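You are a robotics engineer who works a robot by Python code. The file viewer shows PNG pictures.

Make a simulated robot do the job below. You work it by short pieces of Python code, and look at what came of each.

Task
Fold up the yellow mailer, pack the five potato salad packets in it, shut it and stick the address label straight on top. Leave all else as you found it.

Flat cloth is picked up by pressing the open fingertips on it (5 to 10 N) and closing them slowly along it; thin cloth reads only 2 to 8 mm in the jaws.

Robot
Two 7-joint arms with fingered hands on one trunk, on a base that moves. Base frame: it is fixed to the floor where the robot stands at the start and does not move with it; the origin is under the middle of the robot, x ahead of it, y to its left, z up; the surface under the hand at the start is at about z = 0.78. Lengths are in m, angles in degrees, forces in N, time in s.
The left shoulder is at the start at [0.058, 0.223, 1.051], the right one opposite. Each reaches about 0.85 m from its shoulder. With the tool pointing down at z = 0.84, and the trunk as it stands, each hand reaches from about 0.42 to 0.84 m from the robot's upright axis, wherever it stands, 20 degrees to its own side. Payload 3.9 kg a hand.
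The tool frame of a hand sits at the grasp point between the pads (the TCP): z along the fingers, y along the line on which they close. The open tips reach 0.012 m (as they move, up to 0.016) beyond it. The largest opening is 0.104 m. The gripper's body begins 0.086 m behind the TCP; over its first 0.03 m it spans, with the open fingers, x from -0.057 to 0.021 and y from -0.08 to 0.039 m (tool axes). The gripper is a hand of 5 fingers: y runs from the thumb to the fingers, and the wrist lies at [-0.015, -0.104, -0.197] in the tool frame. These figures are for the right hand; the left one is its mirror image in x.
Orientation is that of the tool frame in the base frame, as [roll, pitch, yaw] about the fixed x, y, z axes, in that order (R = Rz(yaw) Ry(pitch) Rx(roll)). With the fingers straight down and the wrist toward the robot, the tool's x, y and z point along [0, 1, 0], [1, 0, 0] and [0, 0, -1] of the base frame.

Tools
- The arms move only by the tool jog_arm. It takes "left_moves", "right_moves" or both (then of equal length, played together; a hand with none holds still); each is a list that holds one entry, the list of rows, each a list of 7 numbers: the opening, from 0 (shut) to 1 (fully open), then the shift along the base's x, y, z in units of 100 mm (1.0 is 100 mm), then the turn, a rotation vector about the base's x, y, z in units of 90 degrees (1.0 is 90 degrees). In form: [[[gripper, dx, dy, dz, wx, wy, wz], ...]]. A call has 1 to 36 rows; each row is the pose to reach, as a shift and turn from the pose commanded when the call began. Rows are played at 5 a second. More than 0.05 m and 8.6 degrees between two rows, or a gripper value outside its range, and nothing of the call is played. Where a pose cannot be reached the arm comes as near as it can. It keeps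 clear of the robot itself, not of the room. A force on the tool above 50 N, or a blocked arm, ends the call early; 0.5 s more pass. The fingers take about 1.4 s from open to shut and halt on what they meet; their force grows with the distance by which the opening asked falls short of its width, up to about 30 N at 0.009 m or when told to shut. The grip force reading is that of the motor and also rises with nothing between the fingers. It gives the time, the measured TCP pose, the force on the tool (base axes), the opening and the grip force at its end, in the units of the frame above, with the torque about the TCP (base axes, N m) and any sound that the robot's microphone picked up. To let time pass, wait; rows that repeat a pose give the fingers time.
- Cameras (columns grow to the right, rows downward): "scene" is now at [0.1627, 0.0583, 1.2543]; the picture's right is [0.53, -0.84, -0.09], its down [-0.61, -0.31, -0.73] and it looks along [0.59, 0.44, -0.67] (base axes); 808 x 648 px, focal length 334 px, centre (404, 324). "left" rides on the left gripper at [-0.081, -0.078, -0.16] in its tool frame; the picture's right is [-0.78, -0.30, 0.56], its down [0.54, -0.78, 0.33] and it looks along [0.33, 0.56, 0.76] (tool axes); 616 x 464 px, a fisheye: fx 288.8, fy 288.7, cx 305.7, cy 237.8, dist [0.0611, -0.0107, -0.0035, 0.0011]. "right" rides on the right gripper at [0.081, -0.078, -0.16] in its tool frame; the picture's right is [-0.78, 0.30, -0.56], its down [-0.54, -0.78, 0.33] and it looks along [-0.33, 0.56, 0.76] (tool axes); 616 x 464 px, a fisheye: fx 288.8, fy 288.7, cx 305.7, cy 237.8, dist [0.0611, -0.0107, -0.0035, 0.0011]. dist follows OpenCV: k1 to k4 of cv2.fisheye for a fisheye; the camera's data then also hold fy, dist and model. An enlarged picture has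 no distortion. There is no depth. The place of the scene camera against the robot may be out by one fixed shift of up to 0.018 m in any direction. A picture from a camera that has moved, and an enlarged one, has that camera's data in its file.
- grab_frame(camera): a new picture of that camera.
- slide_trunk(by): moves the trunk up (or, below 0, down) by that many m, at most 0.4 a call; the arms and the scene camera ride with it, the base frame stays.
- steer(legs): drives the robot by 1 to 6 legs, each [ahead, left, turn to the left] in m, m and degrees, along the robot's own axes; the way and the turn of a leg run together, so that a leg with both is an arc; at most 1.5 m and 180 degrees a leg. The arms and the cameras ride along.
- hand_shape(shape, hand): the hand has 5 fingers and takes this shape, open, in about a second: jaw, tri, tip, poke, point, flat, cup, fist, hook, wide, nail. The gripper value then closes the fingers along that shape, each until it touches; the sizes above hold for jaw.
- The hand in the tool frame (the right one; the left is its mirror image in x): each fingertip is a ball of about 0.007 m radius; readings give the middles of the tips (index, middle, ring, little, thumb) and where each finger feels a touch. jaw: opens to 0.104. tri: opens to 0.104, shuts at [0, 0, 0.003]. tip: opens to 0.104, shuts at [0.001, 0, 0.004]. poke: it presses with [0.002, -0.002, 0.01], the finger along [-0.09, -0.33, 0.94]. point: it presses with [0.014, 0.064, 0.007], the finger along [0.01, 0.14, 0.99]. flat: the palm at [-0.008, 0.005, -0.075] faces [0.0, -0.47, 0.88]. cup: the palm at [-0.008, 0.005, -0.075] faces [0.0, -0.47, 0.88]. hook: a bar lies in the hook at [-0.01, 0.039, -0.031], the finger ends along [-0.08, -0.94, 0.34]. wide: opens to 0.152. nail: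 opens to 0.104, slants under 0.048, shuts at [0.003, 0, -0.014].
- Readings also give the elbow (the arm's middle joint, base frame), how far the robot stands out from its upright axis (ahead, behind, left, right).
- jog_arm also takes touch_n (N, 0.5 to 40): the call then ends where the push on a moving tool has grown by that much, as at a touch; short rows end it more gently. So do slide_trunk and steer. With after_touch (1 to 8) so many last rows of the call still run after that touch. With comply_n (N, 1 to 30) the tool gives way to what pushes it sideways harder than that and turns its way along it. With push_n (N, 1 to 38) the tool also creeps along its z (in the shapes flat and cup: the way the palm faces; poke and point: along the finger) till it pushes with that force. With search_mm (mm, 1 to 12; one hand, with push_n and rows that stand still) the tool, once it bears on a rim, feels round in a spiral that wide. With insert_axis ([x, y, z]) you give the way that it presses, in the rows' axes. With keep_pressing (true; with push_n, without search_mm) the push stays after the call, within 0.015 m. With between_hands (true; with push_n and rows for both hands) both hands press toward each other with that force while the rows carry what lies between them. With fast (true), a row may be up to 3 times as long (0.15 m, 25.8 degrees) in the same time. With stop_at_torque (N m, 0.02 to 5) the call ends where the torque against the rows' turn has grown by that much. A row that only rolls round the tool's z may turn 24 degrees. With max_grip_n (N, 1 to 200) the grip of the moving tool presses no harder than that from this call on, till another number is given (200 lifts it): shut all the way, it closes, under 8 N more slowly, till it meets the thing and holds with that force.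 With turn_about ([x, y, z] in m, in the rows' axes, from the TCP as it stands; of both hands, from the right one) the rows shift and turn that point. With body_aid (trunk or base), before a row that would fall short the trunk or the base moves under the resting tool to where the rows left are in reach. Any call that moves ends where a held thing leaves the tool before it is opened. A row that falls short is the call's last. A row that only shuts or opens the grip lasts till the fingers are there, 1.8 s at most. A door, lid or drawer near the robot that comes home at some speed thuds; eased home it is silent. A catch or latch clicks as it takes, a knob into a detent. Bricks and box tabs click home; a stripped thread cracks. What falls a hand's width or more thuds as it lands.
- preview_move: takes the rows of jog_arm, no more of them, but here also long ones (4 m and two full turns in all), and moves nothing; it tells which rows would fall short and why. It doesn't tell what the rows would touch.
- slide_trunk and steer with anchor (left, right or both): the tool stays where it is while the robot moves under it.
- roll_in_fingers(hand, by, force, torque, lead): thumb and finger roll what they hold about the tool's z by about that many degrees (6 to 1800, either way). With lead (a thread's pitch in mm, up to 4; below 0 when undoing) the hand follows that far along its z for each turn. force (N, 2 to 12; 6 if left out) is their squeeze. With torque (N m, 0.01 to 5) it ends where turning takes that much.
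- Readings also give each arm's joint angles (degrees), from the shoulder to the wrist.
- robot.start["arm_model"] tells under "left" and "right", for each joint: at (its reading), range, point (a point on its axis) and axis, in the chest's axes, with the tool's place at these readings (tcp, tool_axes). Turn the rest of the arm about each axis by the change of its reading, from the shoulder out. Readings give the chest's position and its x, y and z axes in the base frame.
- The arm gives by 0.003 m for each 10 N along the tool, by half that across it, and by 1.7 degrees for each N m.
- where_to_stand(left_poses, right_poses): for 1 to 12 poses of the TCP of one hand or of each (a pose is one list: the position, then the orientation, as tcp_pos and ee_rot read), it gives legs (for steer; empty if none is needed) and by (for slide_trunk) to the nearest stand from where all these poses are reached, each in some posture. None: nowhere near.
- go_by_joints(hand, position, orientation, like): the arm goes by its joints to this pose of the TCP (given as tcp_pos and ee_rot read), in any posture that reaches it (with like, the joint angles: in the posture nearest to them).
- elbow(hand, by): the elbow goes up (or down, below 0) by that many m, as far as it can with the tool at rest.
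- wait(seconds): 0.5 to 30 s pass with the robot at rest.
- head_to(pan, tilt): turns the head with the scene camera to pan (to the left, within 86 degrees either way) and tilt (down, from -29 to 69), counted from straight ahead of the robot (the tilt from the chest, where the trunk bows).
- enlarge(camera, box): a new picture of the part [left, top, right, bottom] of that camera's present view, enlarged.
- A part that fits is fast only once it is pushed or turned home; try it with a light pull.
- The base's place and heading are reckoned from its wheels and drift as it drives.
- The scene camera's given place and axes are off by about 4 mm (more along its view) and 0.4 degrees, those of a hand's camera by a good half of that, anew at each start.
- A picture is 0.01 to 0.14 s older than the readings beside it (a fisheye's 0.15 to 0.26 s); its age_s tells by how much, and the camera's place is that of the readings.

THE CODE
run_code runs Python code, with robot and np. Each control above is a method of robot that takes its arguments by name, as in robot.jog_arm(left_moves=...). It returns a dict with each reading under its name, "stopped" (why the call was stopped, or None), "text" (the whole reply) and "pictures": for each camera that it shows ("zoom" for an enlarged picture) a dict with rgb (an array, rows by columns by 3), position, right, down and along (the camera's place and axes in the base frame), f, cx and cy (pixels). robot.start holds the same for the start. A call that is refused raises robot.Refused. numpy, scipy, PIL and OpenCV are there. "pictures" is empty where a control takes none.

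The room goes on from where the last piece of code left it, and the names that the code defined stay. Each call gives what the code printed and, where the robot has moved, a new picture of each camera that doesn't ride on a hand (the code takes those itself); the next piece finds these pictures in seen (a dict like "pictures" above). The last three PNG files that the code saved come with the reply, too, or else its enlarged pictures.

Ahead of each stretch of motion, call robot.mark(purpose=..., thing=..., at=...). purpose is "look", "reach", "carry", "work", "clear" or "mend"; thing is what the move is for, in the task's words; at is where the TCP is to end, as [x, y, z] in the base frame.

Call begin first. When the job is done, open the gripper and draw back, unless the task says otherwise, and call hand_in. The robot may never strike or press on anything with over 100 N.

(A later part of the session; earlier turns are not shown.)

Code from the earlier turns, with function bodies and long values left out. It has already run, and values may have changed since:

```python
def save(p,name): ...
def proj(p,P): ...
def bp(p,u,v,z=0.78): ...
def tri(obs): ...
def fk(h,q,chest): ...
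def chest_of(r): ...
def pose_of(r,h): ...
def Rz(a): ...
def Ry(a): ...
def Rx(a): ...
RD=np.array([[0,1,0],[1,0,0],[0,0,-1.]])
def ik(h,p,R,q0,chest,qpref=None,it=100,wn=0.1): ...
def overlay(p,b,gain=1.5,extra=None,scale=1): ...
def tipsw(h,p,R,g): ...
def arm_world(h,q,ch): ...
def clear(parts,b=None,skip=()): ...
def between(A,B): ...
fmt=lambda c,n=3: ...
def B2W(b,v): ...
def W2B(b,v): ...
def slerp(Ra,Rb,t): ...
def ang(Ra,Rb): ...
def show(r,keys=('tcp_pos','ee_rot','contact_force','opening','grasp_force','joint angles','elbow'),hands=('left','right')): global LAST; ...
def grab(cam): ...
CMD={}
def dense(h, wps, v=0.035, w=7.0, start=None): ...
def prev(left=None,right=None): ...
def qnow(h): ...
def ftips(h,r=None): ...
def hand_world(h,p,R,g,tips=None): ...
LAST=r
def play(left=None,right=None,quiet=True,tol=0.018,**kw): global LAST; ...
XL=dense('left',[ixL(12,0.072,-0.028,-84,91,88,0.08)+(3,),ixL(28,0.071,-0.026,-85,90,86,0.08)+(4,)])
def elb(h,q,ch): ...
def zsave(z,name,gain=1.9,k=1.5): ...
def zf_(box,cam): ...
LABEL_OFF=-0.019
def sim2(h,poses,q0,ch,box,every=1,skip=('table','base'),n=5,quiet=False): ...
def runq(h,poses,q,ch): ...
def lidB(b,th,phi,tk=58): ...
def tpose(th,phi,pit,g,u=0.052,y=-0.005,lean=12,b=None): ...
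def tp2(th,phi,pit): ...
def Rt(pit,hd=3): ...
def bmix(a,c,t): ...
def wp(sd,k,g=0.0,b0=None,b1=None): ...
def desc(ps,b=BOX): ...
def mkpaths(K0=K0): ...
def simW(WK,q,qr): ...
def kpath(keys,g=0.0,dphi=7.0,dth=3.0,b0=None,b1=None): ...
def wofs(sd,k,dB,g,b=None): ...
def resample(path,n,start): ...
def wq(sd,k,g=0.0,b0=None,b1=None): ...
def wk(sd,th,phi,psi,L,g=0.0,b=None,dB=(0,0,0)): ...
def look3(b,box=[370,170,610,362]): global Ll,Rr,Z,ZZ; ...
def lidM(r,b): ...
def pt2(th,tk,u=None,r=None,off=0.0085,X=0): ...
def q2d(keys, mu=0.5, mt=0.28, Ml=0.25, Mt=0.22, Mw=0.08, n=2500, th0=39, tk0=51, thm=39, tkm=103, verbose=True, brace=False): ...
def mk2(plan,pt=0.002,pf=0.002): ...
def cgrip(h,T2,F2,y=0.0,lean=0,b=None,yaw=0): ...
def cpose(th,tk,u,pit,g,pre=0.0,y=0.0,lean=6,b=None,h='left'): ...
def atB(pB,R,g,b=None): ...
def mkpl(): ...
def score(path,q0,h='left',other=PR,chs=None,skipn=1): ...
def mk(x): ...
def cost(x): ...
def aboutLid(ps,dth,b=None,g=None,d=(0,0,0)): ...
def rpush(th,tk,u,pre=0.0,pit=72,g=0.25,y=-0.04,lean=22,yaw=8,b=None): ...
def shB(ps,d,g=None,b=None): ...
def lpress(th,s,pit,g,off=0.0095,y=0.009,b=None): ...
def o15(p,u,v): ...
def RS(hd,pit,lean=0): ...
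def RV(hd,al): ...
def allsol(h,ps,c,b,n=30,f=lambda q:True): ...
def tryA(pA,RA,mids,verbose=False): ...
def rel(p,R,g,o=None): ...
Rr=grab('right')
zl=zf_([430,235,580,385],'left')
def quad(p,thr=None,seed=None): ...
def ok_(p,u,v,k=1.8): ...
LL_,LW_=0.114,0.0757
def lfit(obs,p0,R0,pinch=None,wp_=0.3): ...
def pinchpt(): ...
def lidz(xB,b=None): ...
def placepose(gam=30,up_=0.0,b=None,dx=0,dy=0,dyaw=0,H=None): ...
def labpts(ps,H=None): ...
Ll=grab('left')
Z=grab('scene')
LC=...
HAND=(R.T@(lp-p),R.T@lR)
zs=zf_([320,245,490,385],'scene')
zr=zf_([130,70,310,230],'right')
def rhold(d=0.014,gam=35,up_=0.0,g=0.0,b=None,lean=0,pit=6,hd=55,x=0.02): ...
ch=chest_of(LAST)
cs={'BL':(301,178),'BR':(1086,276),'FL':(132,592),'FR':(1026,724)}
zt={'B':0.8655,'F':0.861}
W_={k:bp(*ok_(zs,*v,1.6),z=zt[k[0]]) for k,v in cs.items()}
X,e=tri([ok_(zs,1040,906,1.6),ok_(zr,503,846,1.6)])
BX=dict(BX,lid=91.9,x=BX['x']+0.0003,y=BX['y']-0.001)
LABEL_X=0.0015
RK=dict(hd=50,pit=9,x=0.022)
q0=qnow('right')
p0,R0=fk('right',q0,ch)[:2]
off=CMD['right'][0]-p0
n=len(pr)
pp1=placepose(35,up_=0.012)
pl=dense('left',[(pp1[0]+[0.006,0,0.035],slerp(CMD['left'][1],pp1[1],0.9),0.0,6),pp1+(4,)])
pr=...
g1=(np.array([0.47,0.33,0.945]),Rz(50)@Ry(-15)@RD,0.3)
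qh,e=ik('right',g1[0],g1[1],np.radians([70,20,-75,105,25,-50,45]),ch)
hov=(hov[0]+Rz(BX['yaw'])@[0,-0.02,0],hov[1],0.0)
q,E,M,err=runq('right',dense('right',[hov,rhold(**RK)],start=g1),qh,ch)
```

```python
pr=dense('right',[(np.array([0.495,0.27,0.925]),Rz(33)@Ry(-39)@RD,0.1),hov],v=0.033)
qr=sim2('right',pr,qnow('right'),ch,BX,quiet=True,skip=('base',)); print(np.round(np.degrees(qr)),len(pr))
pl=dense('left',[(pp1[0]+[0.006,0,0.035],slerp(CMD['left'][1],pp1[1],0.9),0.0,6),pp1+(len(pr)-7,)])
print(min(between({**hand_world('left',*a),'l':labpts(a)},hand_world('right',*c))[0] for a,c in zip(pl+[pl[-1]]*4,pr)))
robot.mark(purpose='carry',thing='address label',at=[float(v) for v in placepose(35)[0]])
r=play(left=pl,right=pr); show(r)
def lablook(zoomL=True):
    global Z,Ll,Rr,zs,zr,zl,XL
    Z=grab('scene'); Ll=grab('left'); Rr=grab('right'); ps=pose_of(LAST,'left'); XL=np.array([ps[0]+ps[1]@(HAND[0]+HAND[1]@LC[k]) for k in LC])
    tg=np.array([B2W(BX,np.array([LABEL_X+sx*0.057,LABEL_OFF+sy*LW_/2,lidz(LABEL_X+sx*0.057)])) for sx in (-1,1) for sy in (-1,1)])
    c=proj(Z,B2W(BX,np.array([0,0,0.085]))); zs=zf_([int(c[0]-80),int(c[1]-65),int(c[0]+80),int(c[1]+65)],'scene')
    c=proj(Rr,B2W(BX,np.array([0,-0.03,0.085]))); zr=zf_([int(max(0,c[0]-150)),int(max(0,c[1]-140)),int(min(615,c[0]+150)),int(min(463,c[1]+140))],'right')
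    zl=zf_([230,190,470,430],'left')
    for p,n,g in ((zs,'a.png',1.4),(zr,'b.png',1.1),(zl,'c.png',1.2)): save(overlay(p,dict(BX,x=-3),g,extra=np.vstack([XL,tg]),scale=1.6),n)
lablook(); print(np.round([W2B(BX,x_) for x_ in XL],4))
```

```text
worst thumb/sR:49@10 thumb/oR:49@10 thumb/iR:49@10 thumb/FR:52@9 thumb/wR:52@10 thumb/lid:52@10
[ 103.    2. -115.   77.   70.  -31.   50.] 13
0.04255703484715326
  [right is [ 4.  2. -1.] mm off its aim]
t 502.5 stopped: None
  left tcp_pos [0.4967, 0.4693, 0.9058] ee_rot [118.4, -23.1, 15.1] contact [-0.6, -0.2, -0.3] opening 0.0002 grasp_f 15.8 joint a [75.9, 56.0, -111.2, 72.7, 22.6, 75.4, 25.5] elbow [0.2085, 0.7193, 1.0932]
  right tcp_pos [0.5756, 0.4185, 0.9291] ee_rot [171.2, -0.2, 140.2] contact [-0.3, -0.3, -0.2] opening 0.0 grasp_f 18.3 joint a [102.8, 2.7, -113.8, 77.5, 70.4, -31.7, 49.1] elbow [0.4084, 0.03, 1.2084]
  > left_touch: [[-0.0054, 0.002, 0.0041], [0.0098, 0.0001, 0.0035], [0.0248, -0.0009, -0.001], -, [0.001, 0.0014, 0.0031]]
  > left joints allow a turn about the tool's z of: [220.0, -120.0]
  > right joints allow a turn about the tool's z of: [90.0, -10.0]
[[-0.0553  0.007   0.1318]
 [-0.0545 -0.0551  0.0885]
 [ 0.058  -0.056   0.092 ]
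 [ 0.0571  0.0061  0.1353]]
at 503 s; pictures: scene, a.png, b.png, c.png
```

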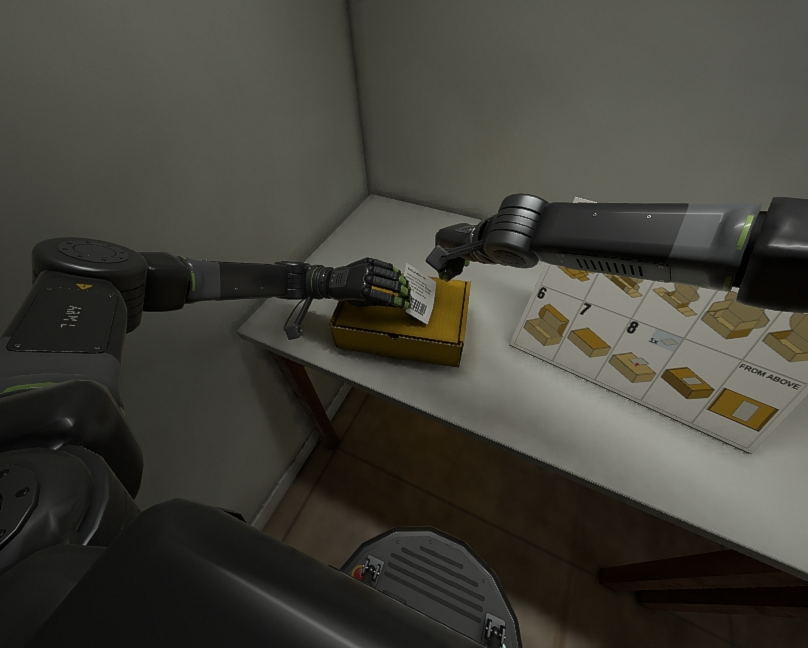

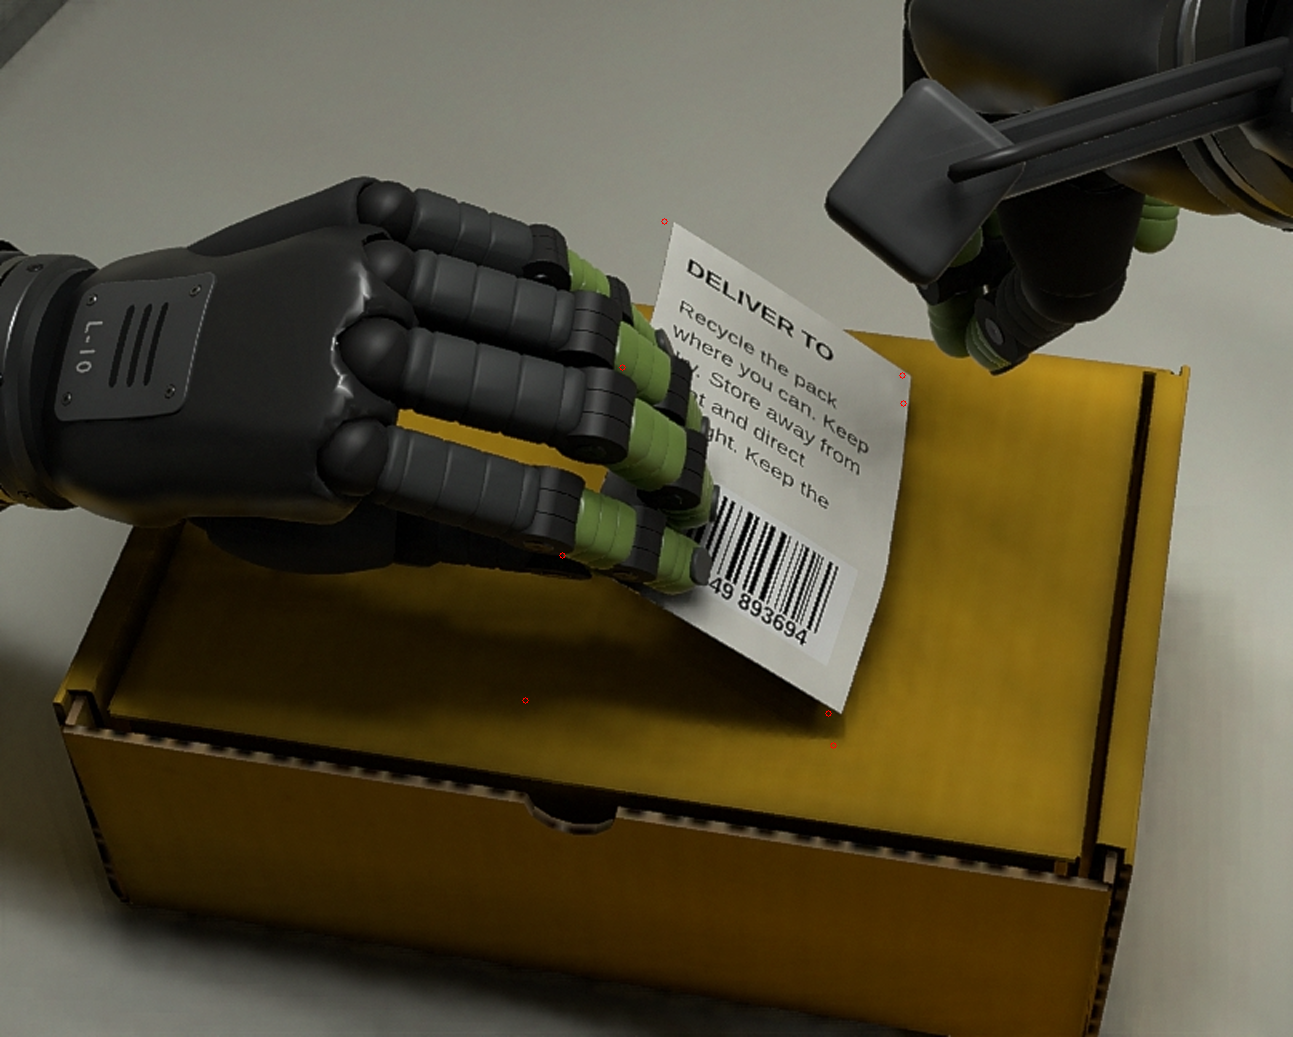

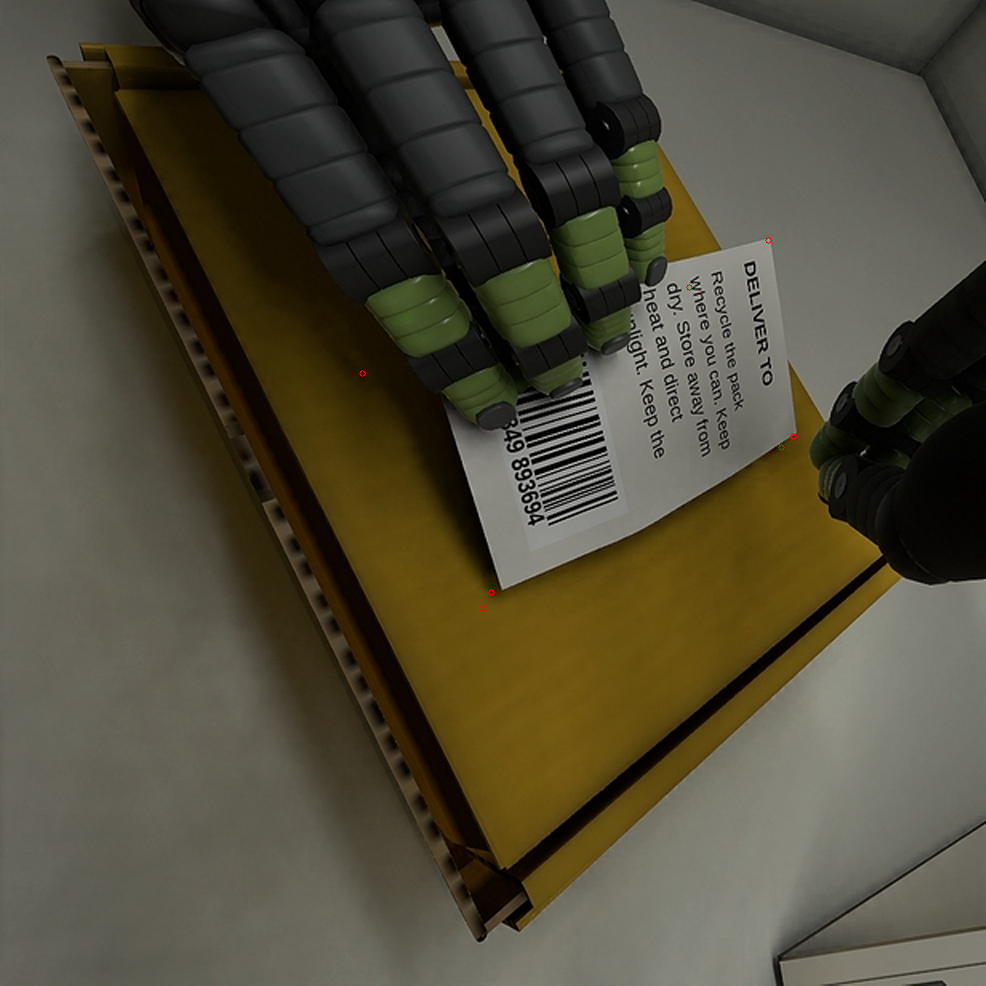

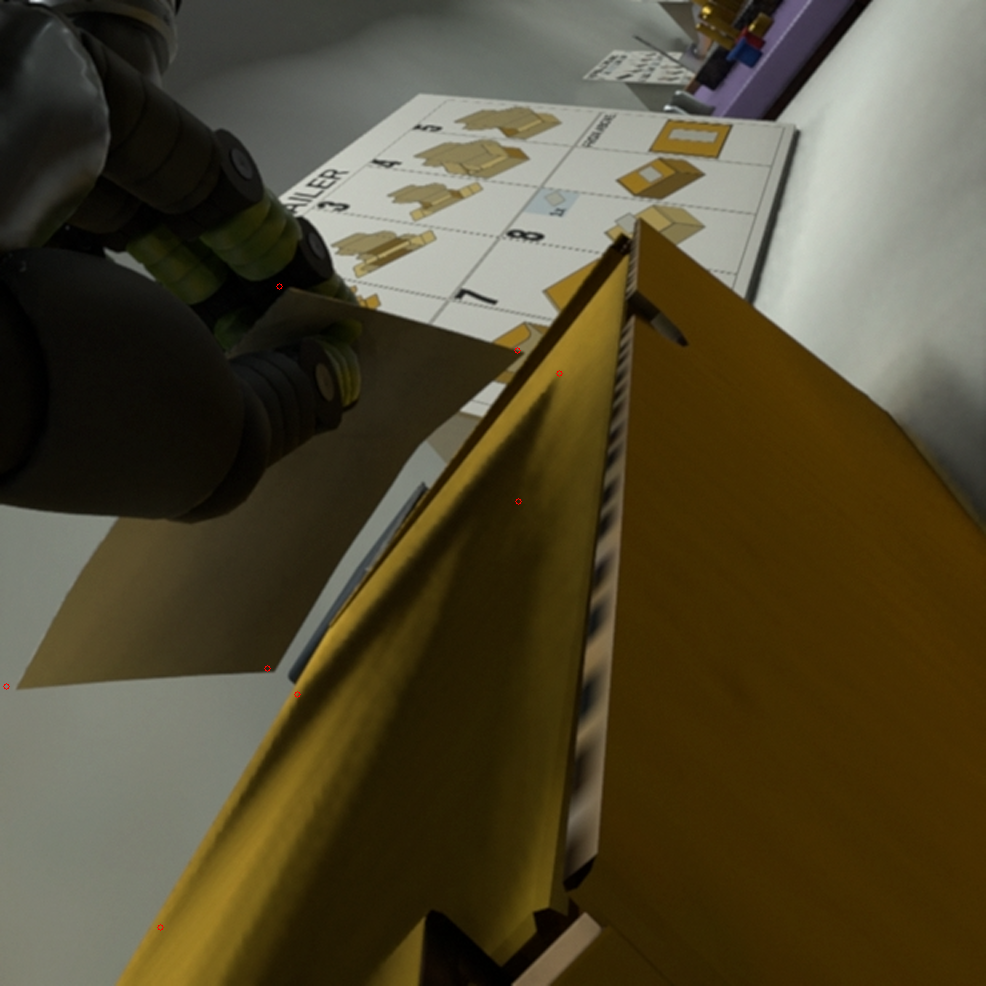

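```python
k=1.6
O={'NR':[ok_(zs,841,714,k),ok_(zr,502,589,k),ok_(zl,524,352,k)],'FR':[ok_(zs,911,376,k),ok_(zr,796,433,k),ok_(zl,275,671,k)],'FL':[ok_(zs,674,222,k),ok_(zr,768,239,k),ok_(zl,16,689,k)],
   'lidFR':[ok_(zs,1081,858,k),ok_(zr,505,867,k)],'lidFL':[ok_(zs,108,713,k),ok_(zr,115,91,k)]}
Q={}
for n,o_ in O.items():
    X,e=tri(o_); Q[n]=W2B(BX,X); print(n,np.round(Q[n],4),[v.tolist() for v in e], 'scene+right',np.round(W2B(BX,tri(o_[:2])[0]),4))
print('label edge yaw',np.degrees(np.arctan2(*(Q['FR']-Q['NR'])[[1,0]])).round(2),'far edge yaw',(np.degrees(np.arctan2(*(Q['FL']-Q['FR'])[[1,0]]))-90).round(2),'lid front edge yaw',(np.degrees(np.arctan2(*(Q['lidFL']-Q['lidFR'])[[1,0]]))-90).round(2))
print('heights',Q['NR'][2]-lidz(Q['NR'][0]),Q['FR'][2]-lidz(Q['FR'][0]),lidz(-0.078))
a=W2B(BX,bp(*ok_(zr,505,867,k),z=0.783+lidz(-0.078))); c=W2B(BX,bp(*ok_(zr,882,556,k),z=0.783+lidz(0.07))); print('lid right edge (right cam)',np.round(a,4),np.round(c,4),np.degrees(np.arctan2(*(c-a)[[1,0]])).round(2))
```

```text
NR [-0.0532 -0.0568  0.0875] [[-2.8, -0.8], [-2.0, 4.9], [-2.8, 2.4]] scene+right [-0.0508 -0.0564  0.0843]
FR [ 0.0594 -0.0571  0.0908] [[-2.7, -0.0], [-0.2, 3.6], [-3.5, 1.1]] scene+right [ 0.067  -0.056   0.0836]
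FL [0.0577 0.0051 0.1344] [[-3.1, 0.8], [1.1, 3.2], [-3.2, -0.4]] scene+right [0.0462 0.0014 0.1455]
lidFR [-0.0745 -0.117   0.073 ] [[-2.7, 0.6], [2.0, 1.7]] scene+right [-0.0745 -0.117   0.073 ]
lidFL [-0.0777  0.1179  0.078 ] [[-0.6, -0.8], [-0.3, 0.8]] scene+right [-0.0777  0.1179  0.078 ]
label edge yaw -0.12 far edge yaw 1.59 lid front edge yaw 0.78
heights 0.009487396315082039 0.00906369208967421 0.07714912790175339
lid right edge (right cam) [-0.0754 -0.1152  0.0771] [ 0.0748 -0.1152  0.0821] 0.02
at 503 s; pictures: none, as the robot has not moved
```

```python
def r2(gam=35,d=0.013,up_=0.0,x0=-0.010,x1=0.038,lean=-1.0,b=None,yB=None,dyaw=0):
    b=b or BX; s,c=np.sin(np.radians(gam)),np.cos(np.radians(gam)); g=(np.sqrt((x1-x0)**2-0.0062**2)-0.015)/0.104
    t=tipsw('right',np.zeros(3),RD,g); v=t[0]-t[4]; yw=-np.degrees(np.arctan2(v[1],v[0])); pt=np.degrees(np.arctan2(v[2],np.hypot(v[0],v[1])))
    R=Rz(b['yaw']+dyaw)@Ry(-(b['lid']-90)+pt)@Rx(lean)@Rz(yw)@RD; t=tipsw('right',np.zeros(3),R,g); x=(x0+x1)/2
    y=LABEL_OFF-LW_/2+d*c-0.0072*s if yB is None else yB
    return (B2W(b,np.array([x,y,lidz(x,b)+d*s+0.0072*c+up_]))-(t[0]+t[4])/2,R,g)
ch=chest_of(LAST); cl=CMD['left']; pp=(cl[0]+[0,0,-0.0103],cl[1],0.0)
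h0=r2(); print(np.round([W2B(BX,t) for t in tipsw('right',*h0)],4))
h1=r2(up_=0.012); pr=dense('right',[r2(up_=0.03)[:2]+(h1[2],),h1+(2,)]); qr=sim2('right',pr+[h0],qnow('right'),ch,BX,every=3,n=3)
lo=(pp[0]+pp[1][:,1]*0.052*0.18,pp[1],0.18)
ql=qnow('left')
for a in (pp,lo): print(between({**hand_world('left',*a),**arm_world('left',ql,ch)},{**hand_world('right',*h0),**arm_world('right',qr,ch)}))
print([round(between(hand_world('left',*pp),hand_world('right',*c))[0]*1000) for c in pr]); prev(right=pr+[h0])
```

```text
[[ 0.038  -0.0503  0.0944]
 [ 0.0358 -0.0673  0.0942]
 [ 0.0345 -0.0836  0.0984]
 [ 0.0322 -0.0982  0.1128]
 [-0.01   -0.0503  0.0928]]
0 [0.57  0.42  0.928] e0 [ 103    1 -114   78   65  -37   60] m24 el [0.41 0.04 1.21] thumb/lid:52 mid/lid:53 idx/lid:54
3 [0.565 0.43  0.919] e0 [ 103   -6 -114   75   62  -51   79] m17 el [0.4  0.08 1.21] thumb/lid:43 mid/lid:45 idx/lid:45
6 [0.56 0.44 0.91] e0 [ 101  -15 -114   66   65  -65   90] m8 el [0.38 0.13 1.2 ] thumb/lid:35 mid/lid:36 idx/lid:36
9 [0.56 0.44 0.88] e0 [  98  -16 -116   64   63  -63   92] m7 el [0.38 0.14 1.18] thumb/lid:5 mid/lid:6 idx/lid:6
   worst thumb/lid:5@9 lit/sR:29@9 lit/iR:29@9 lit/wR:29@9 lit/oR:33@9 lit/BR:37@9
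(np.float64(0.011668346839501879), 'mid', 'thumb')
(np.float64(-0.000172053705686976), 'mid', 'thumb')
[53, 51, 47, 40, 33, 26, 18, 17, 15]
every row is in reach
at 503 s; pictures: scene
```

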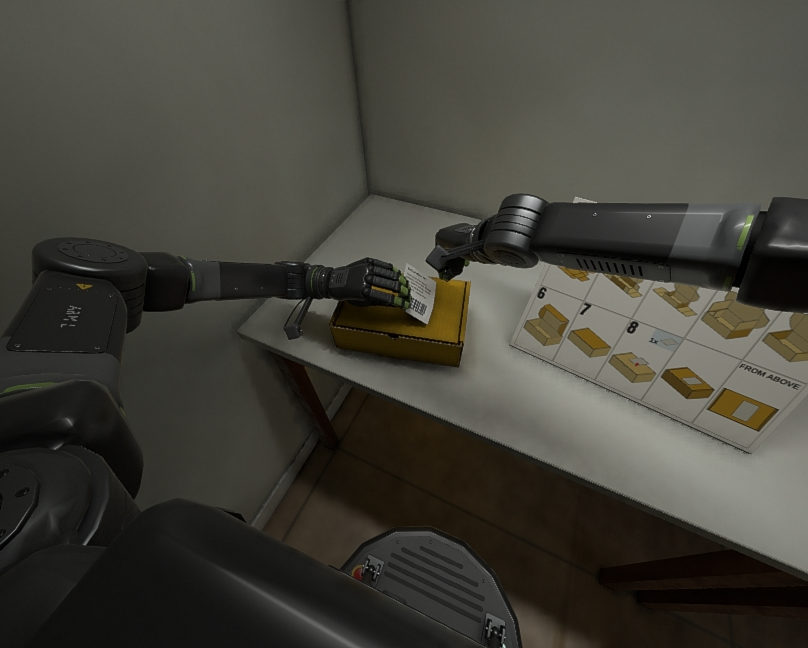

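```python
R2K=dict(lean=6,x0=-0.006,x1=0.040)
h0=r2(**R2K); h1=r2(up_=0.010,**R2K); ha=r2(up_=0.026,**R2K); ha=(ha[0]+Rz(BX['yaw'])@[0,-0.006,0],ha[1],ha[2])
pr=dense('right',[ha,h1+(2,)]); lo=(pp[0]+pp[1][:,1]*0.052*0.1,pp[1],0.1)
print([round(between(hand_world('left',*a),hand_world('right',*h0))[0]*1000) for a in (pp,lo)],len(pr))
pl=dense('left',[pp+(4,)])
robot.mark(purpose='carry',thing='address label',at=[float(v) for v in pp[0]])
r=play(left=pl,right=pr); show(r); print(np.round([W2B(BX,t) for t in ftips('right')],4))
lablook(); print(np.round([W2B(BX,x_) for x_ in XL],4))
```

```text
[17, 11] 9
t 505.5 stopped: None
  left tcp_pos [0.495, 0.4669, 0.8973] ee_rot [118.4, -23.1, 15.1] contact [0.6, -0.2, 0.6] opening 0.0002 grasp_f 15.4 joint a [74.2, 54.7, -111.0, 71.1, 22.9, 75.9, 24.4] elbow [0.2116, 0.7159, 1.0912]
  right tcp_pos [0.5637, 0.4417, 0.888] ee_rot [177.3, -6.3, 97.9] contact [-0.4, -0.1, -0.2] opening 0.0291 grasp_f 0.2 joint a [84.2, -7.5, -94.2, 69.1, 44.2, -70.7, 85.8] elbow [0.3967, 0.0918, 1.1142]
  > left_touch: [[-0.005, 0.0018, 0.0019], [0.0108, 0.0002, 0.0036], [0.0253, -0.0013, -0.0011], -, [0.001, 0.0006, 0.003]]
  > left joints allow a turn about the tool's z of: [220.0, -130.0]
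  > right joints allow a turn about the tool's z of: [40.0, -100.0]
[[ 0.0406 -0.0499  0.1031]
 [ 0.0391 -0.066   0.1   ]
 [ 0.0371 -0.0832  0.1034]
 [ 0.0362 -0.099   0.1139]
 [-0.0041 -0.0501  0.1006]]
[[-0.0576  0.0051  0.1233]
 [-0.0567 -0.057   0.08  ]
 [ 0.0557 -0.0579  0.0835]
 [ 0.0549  0.0042  0.1268]]
at 506 s; pictures: scene, a.png, b.png, c.png
```

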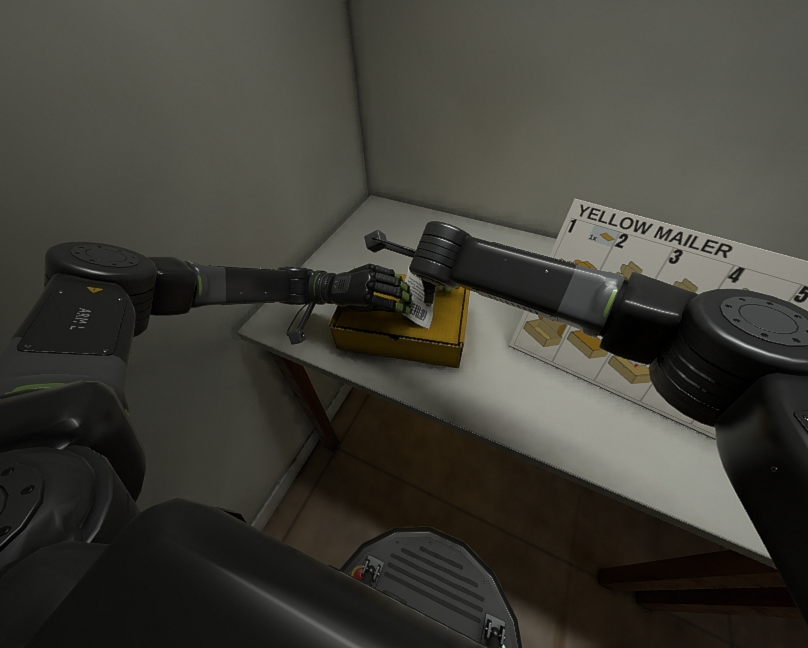

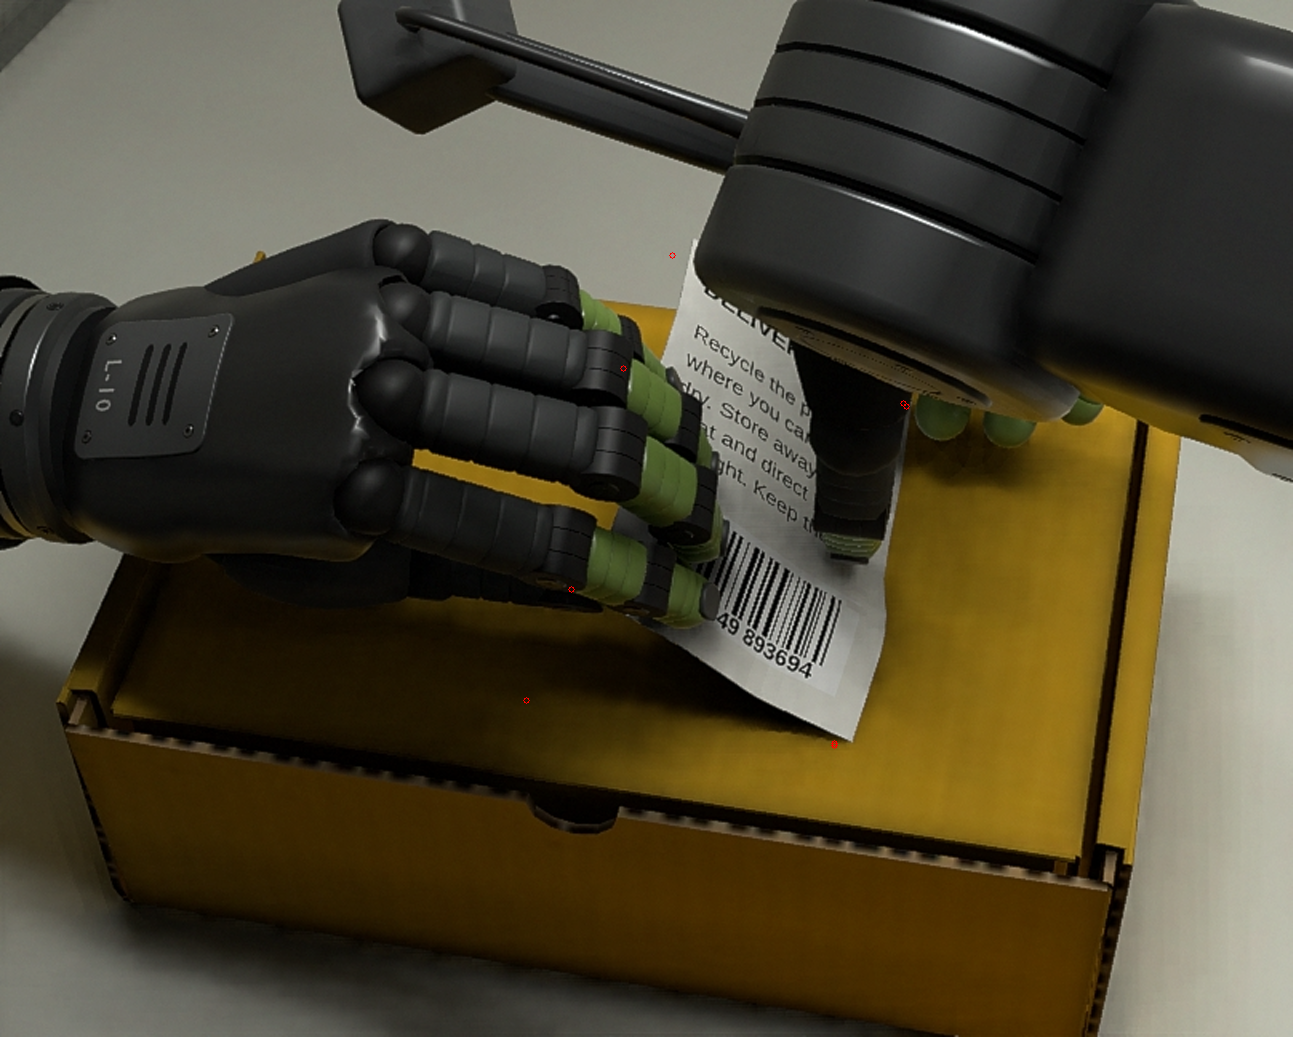

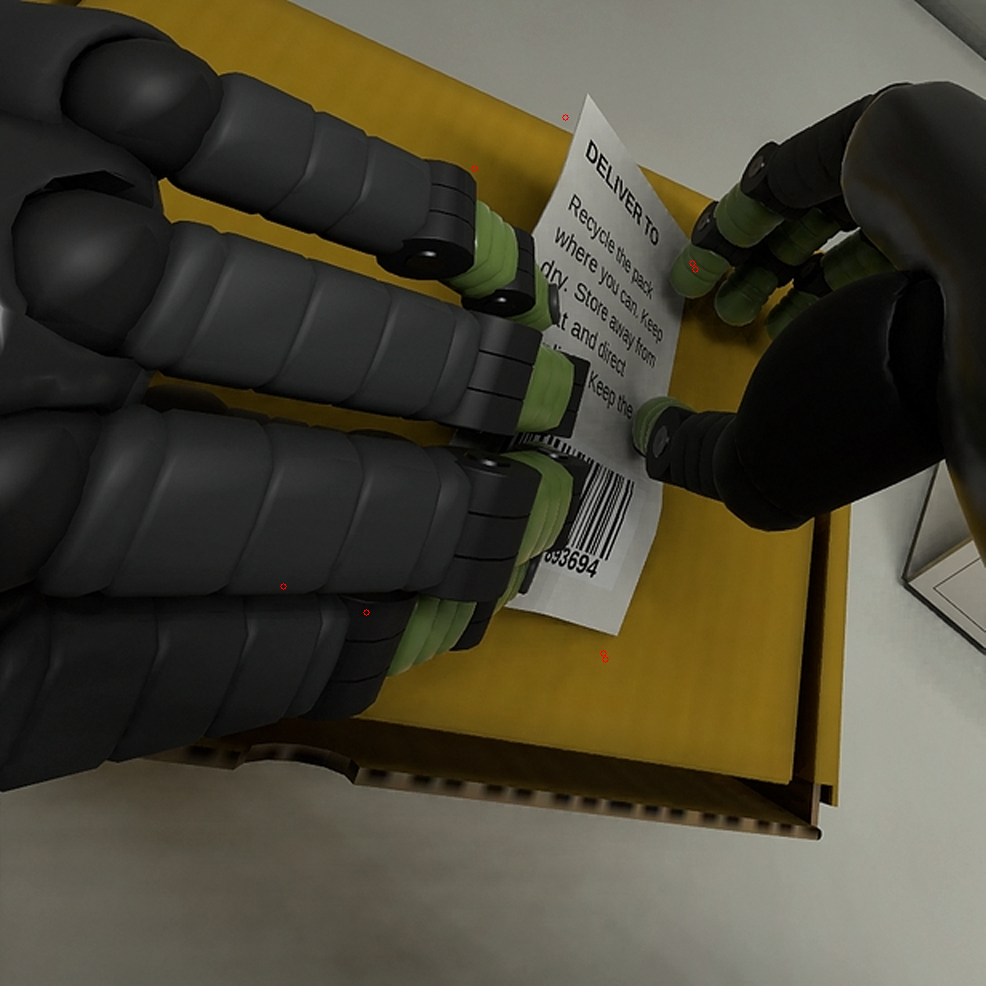

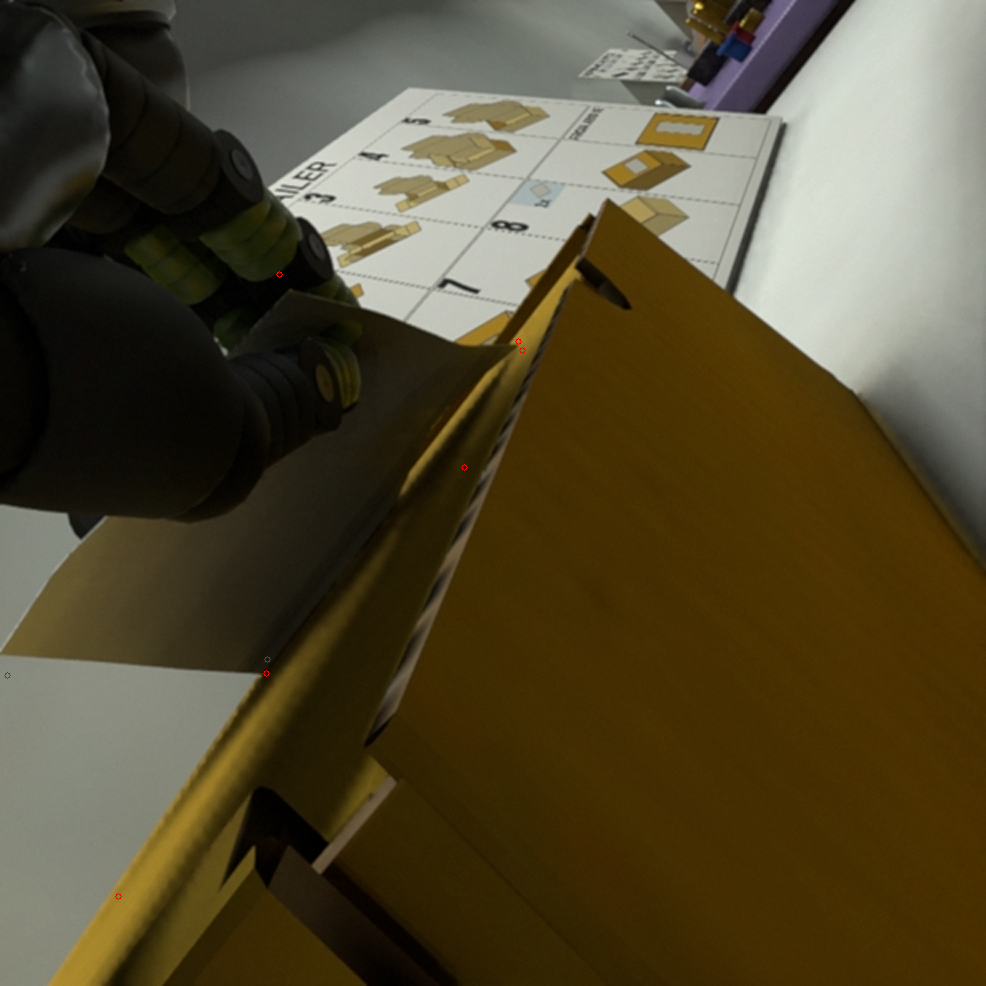

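```python
def zat(pic,cam,pB,w):
    c=proj(pic,B2W(BX,np.array(pB))); H_,W__=pic['rgb'].shape[:2]
    return zf_([int(max(0,c[0]-w)),int(max(0,c[1]-w)),int(min(W__-1,c[0]+w)),int(min(H_-1,c[1]+w))],cam)
z1=zat(Z,'scene',(-0.01,-0.05,0.085),34); z2=zat(Rr,'right',(-0.005,-0.055,0.085),95); z3=zat(Ll,'left',(-0.02,-0.045,0.088),70)
zsave(z1,'a.png',1.4,1.7); zsave(z2,'b.png',1.4,1.7); zsave(z3,'c.png',1.7,1.7)
```

```text
at 506 s; pictures: a.png, b.png, c.png
```

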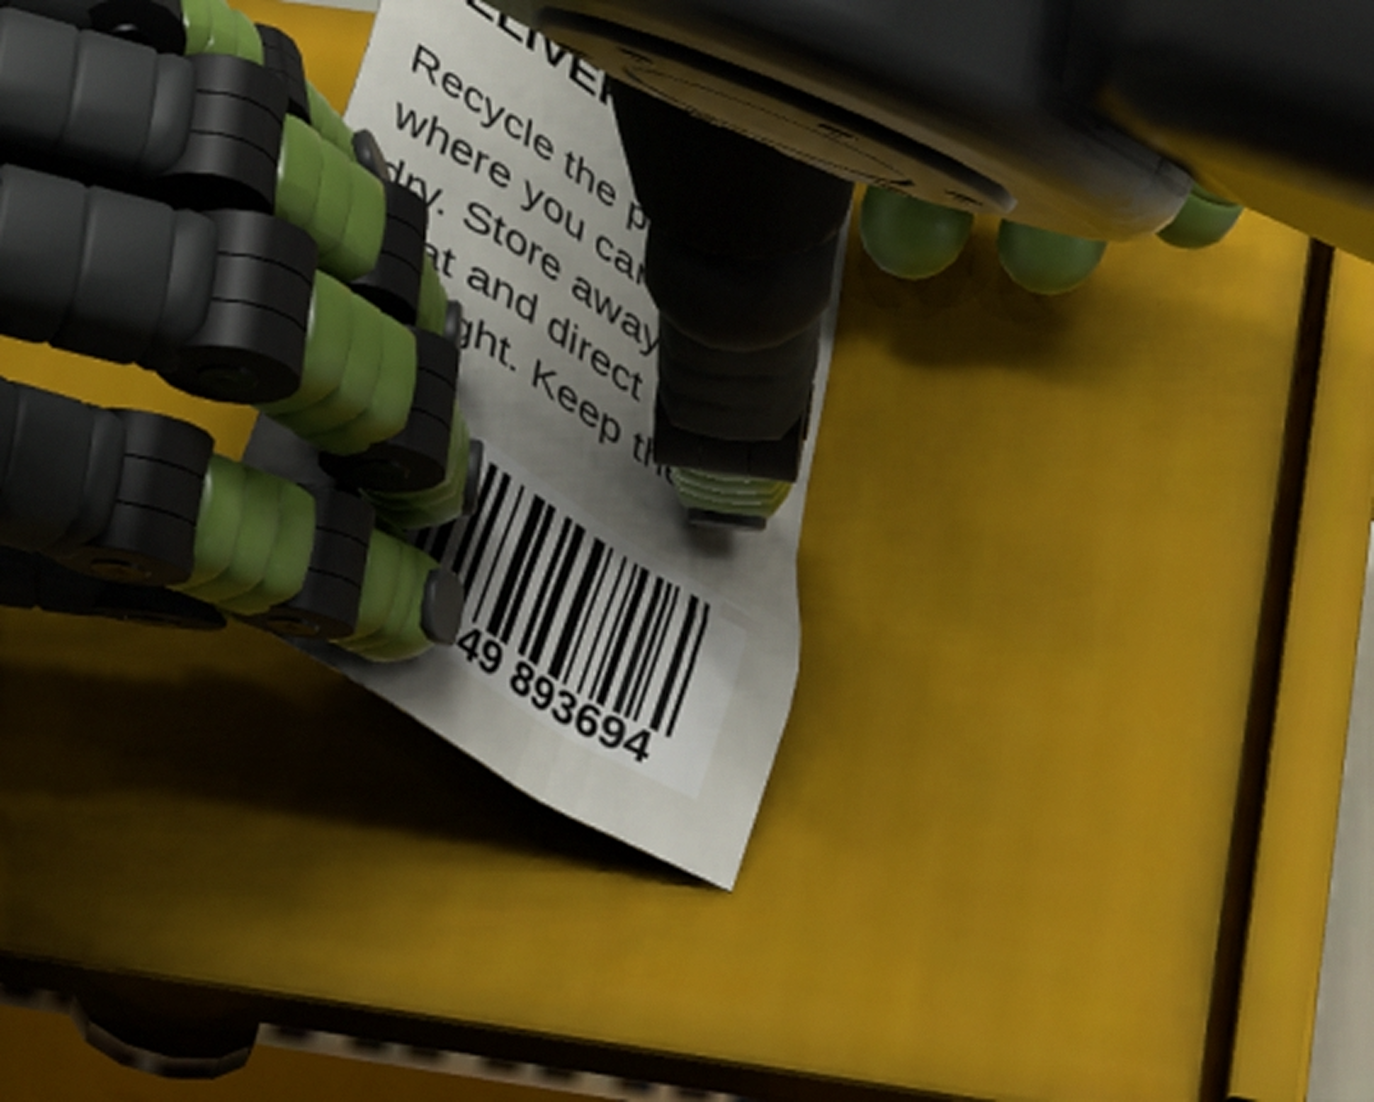

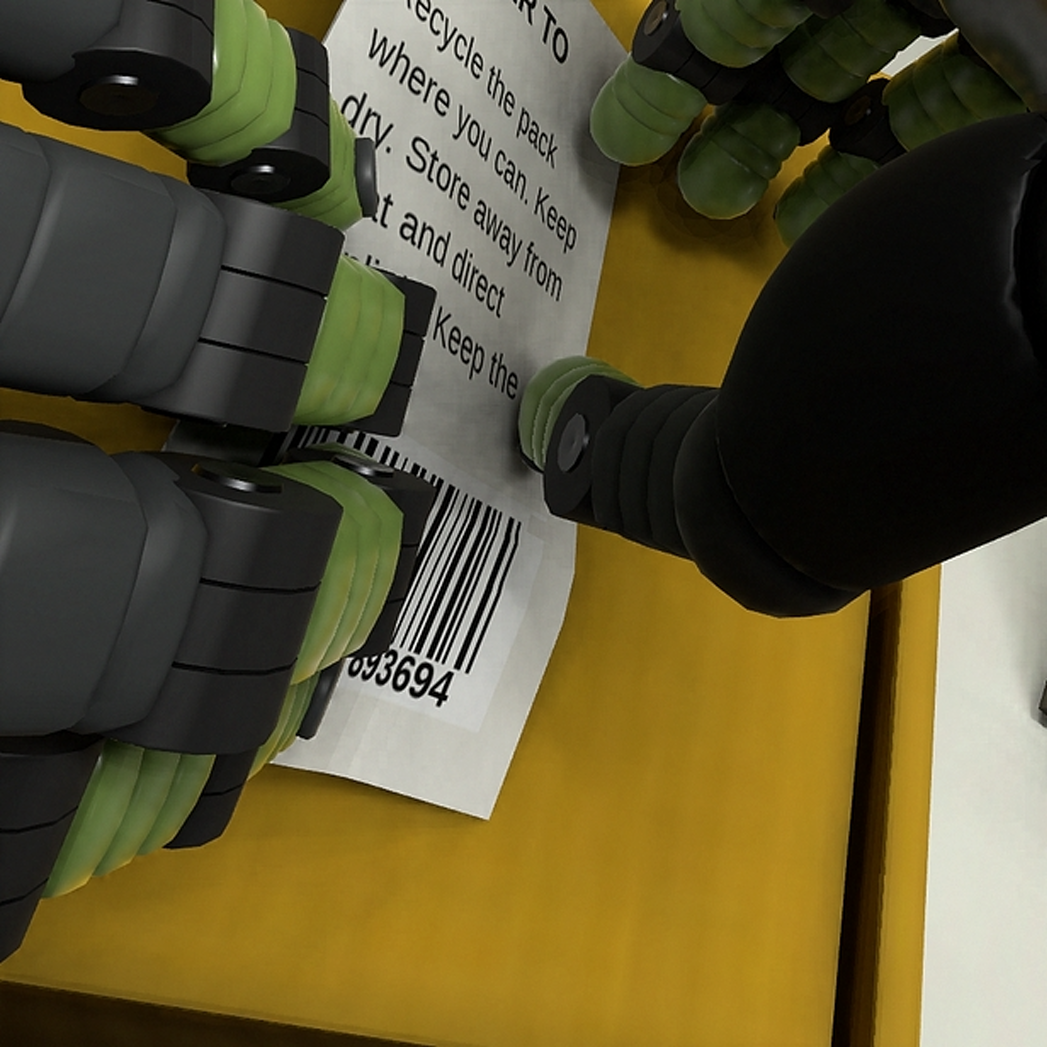

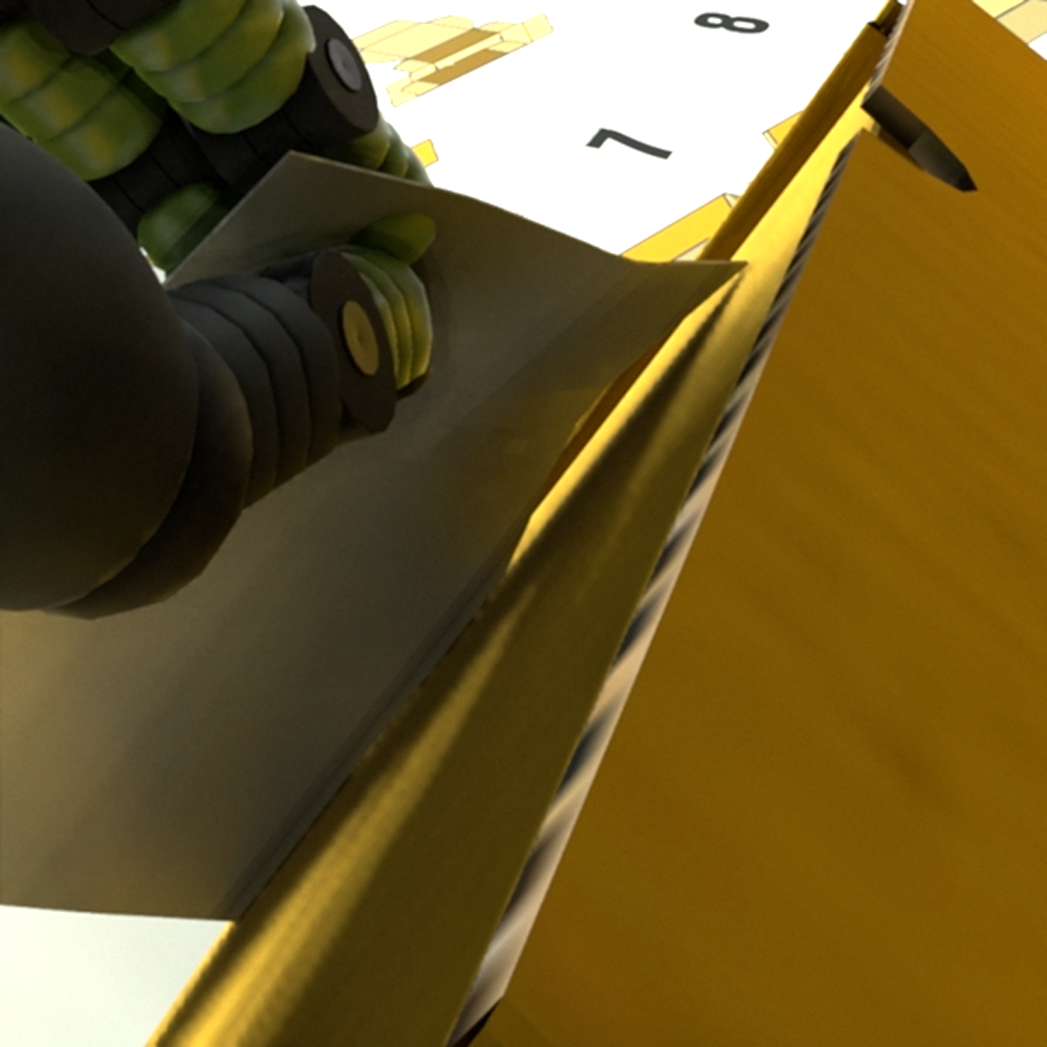

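```python
def onlid(p,u,v,k,dz=0.0):
    X=bp(*ok_(p,u,v,k),z=0.863)
    for _ in range(3): X=bp(*ok_(p,u,v,k),z=0.783+lidz(W2B(BX,X)[0])+dz)
    return W2B(BX,X)
def ang2(a,c): return round(float(np.degrees(np.arctan2(c[1]-a[1],c[0]-a[0]))),2)
for nm,p,E_,L_ in (('scene',z1,[(850,190),(826,380),(797,560),(733,889)],[(1198,1095),(1313,245)]),('right',z2,[(619,175),(590,350),(489,820)],[(832,1040),(868,620)])):
    e=[onlid(p,*a,1.7) for a in E_]; l=[onlid(p,*a,1.7) for a in L_]
    print(nm,np.round(e,4).tolist(),'edge',ang2(e[-2],e[0]),'chord',ang2(e[-1],e[0]),'lid',np.round(l,4).tolist(),ang2(*l))
for n,o_ in (('NR',[ok_(z1,733,889,1.7),ok_(z2,489,820,1.7),ok_(z3,748,263,1.7)]),('FL',[ok_(zs,694,240,1.6),ok_(zr,587,95,1.6),ok_(zl,0,655,1.6)])):
    X,e=tri(o_); print(n,np.round(W2B(BX,X),4),[v.tolist() for v in e])
print('FR left cam',np.round(onlid(z3,237,920,1.7,0.001),4))
```

```text
scene [[0.0614, -0.0582, 0.0818], [0.028, -0.0599, 0.0807], [-0.0021, -0.0608, 0.0797], [-0.0534, -0.0609, 0.078]] edge 2.37 chord 1.39 lid [[-0.0728, -0.1177, 0.0773], [0.0621, -0.1182, 0.0818]] -0.21
right [[0.0438, -0.0573, 0.0812], [0.0135, -0.0591, 0.0802], [-0.0511, -0.0595, 0.078]] edge 3.3 chord 1.32 lid [[-0.0679, -0.1173, 0.0775], [-0.0129, -0.1165, 0.0793]] 0.84
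NR [-0.0531 -0.0604  0.0785] [[-2.2, -3.3], [2.4, 11.2], [-1.6, 8.7]]
FL [0.0581 0.     0.1319] [[-2.3, -4.0], [2.1, 6.4], [-2.1, 2.7]]
FR left cam [-0.0315  0.057   0.0853]
at 506 s; pictures: none, as the robot has not moved
```

```python
cl=CMD['left']; cr=CMD['right']
lo=(cl[0]+cl[1][:,1]*0.0035,cl[1],0.11)
pl=[cl,(cl[0],cl[1],0.11),lo,lo]
pr=dense('right',[(cr[0]+[0,0,-0.006],None,None,2),(cr[0]+[0,0,-0.009],None,None,2)])
robot.mark(purpose='work',thing='address label (hold its edge on the lid)',at=[float(v) for v in pr[-1][0]])
r=play(left=pl,right=pr); show(r); print(np.round([W2B(BX,t) for t in ftips('right')],4)); print(np.round([W2B(BX,t) for t in ftips('left')],4))
def look4():
    global Z,Ll,Rr,z1,z2,z3
    Z=grab('scene'); Ll=grab('left'); Rr=grab('right')
    z1=zat(Z,'scene',(-0.005,-0.025,0.085),45); z2=zat(Rr,'right',(0,-0.035,0.085),125); z3=zat(Ll,'left',(-0.02,-0.03,0.095),100)
    zsave(z1,'a.png',1.4,1.4); zsave(z2,'b.png',1.4,1.7); zsave(z3,'c.png',1.5,1.4)
look4()
```

```text
[right is [ 2.  2. -3.] mm off its aim]
t 506.8 stopped: None
  left tcp_pos [0.4956, 0.4653, 0.8994] ee_rot [118.3, -23.2, 15.4] contact [0.1, 0.1, -0.3] opening 0.0117 grasp_f 0.0 joint a [74.6, 55.0, -110.9, 71.8, 22.8, 75.4, 24.7] elbow [0.2121, 0.7183, 1.0914]
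  right tcp_pos [0.5649, 0.4423, 0.8772] ee_rot [177.4, -6.2, 98.0] contact [0.8, -0.1, -0.2] opening 0.0301 grasp_f 0.0 joint a [82.1, -7.9, -93.1, 68.0, 42.2, -70.7, 84.8] elbow [0.3947, 0.0953, 1.1016]
  > left_touch: [-, -, -, -, [0.0025, -0.0101, 0.0063]]
  > left joints allow a turn about the tool's z of: [220.0, -130.0]
  > right joints allow a turn about the tool's z of: [30.0, -100.0]
[[ 0.0419 -0.0496  0.0922]
 [ 0.0404 -0.0657  0.0892]
 [ 0.0385 -0.0829  0.0927]
 [ 0.0376 -0.0987  0.1032]
 [-0.0035 -0.049   0.0909]]
[[-0.0508 -0.0222  0.1237]
 [-0.0358 -0.0216  0.1294]
 [-0.0213 -0.0181  0.1367]
 [-0.01   -0.0087  0.1512]
 [-0.0353 -0.0079  0.103 ]]
at 507 s; pictures: scene, a.png, b.png, c.png
```

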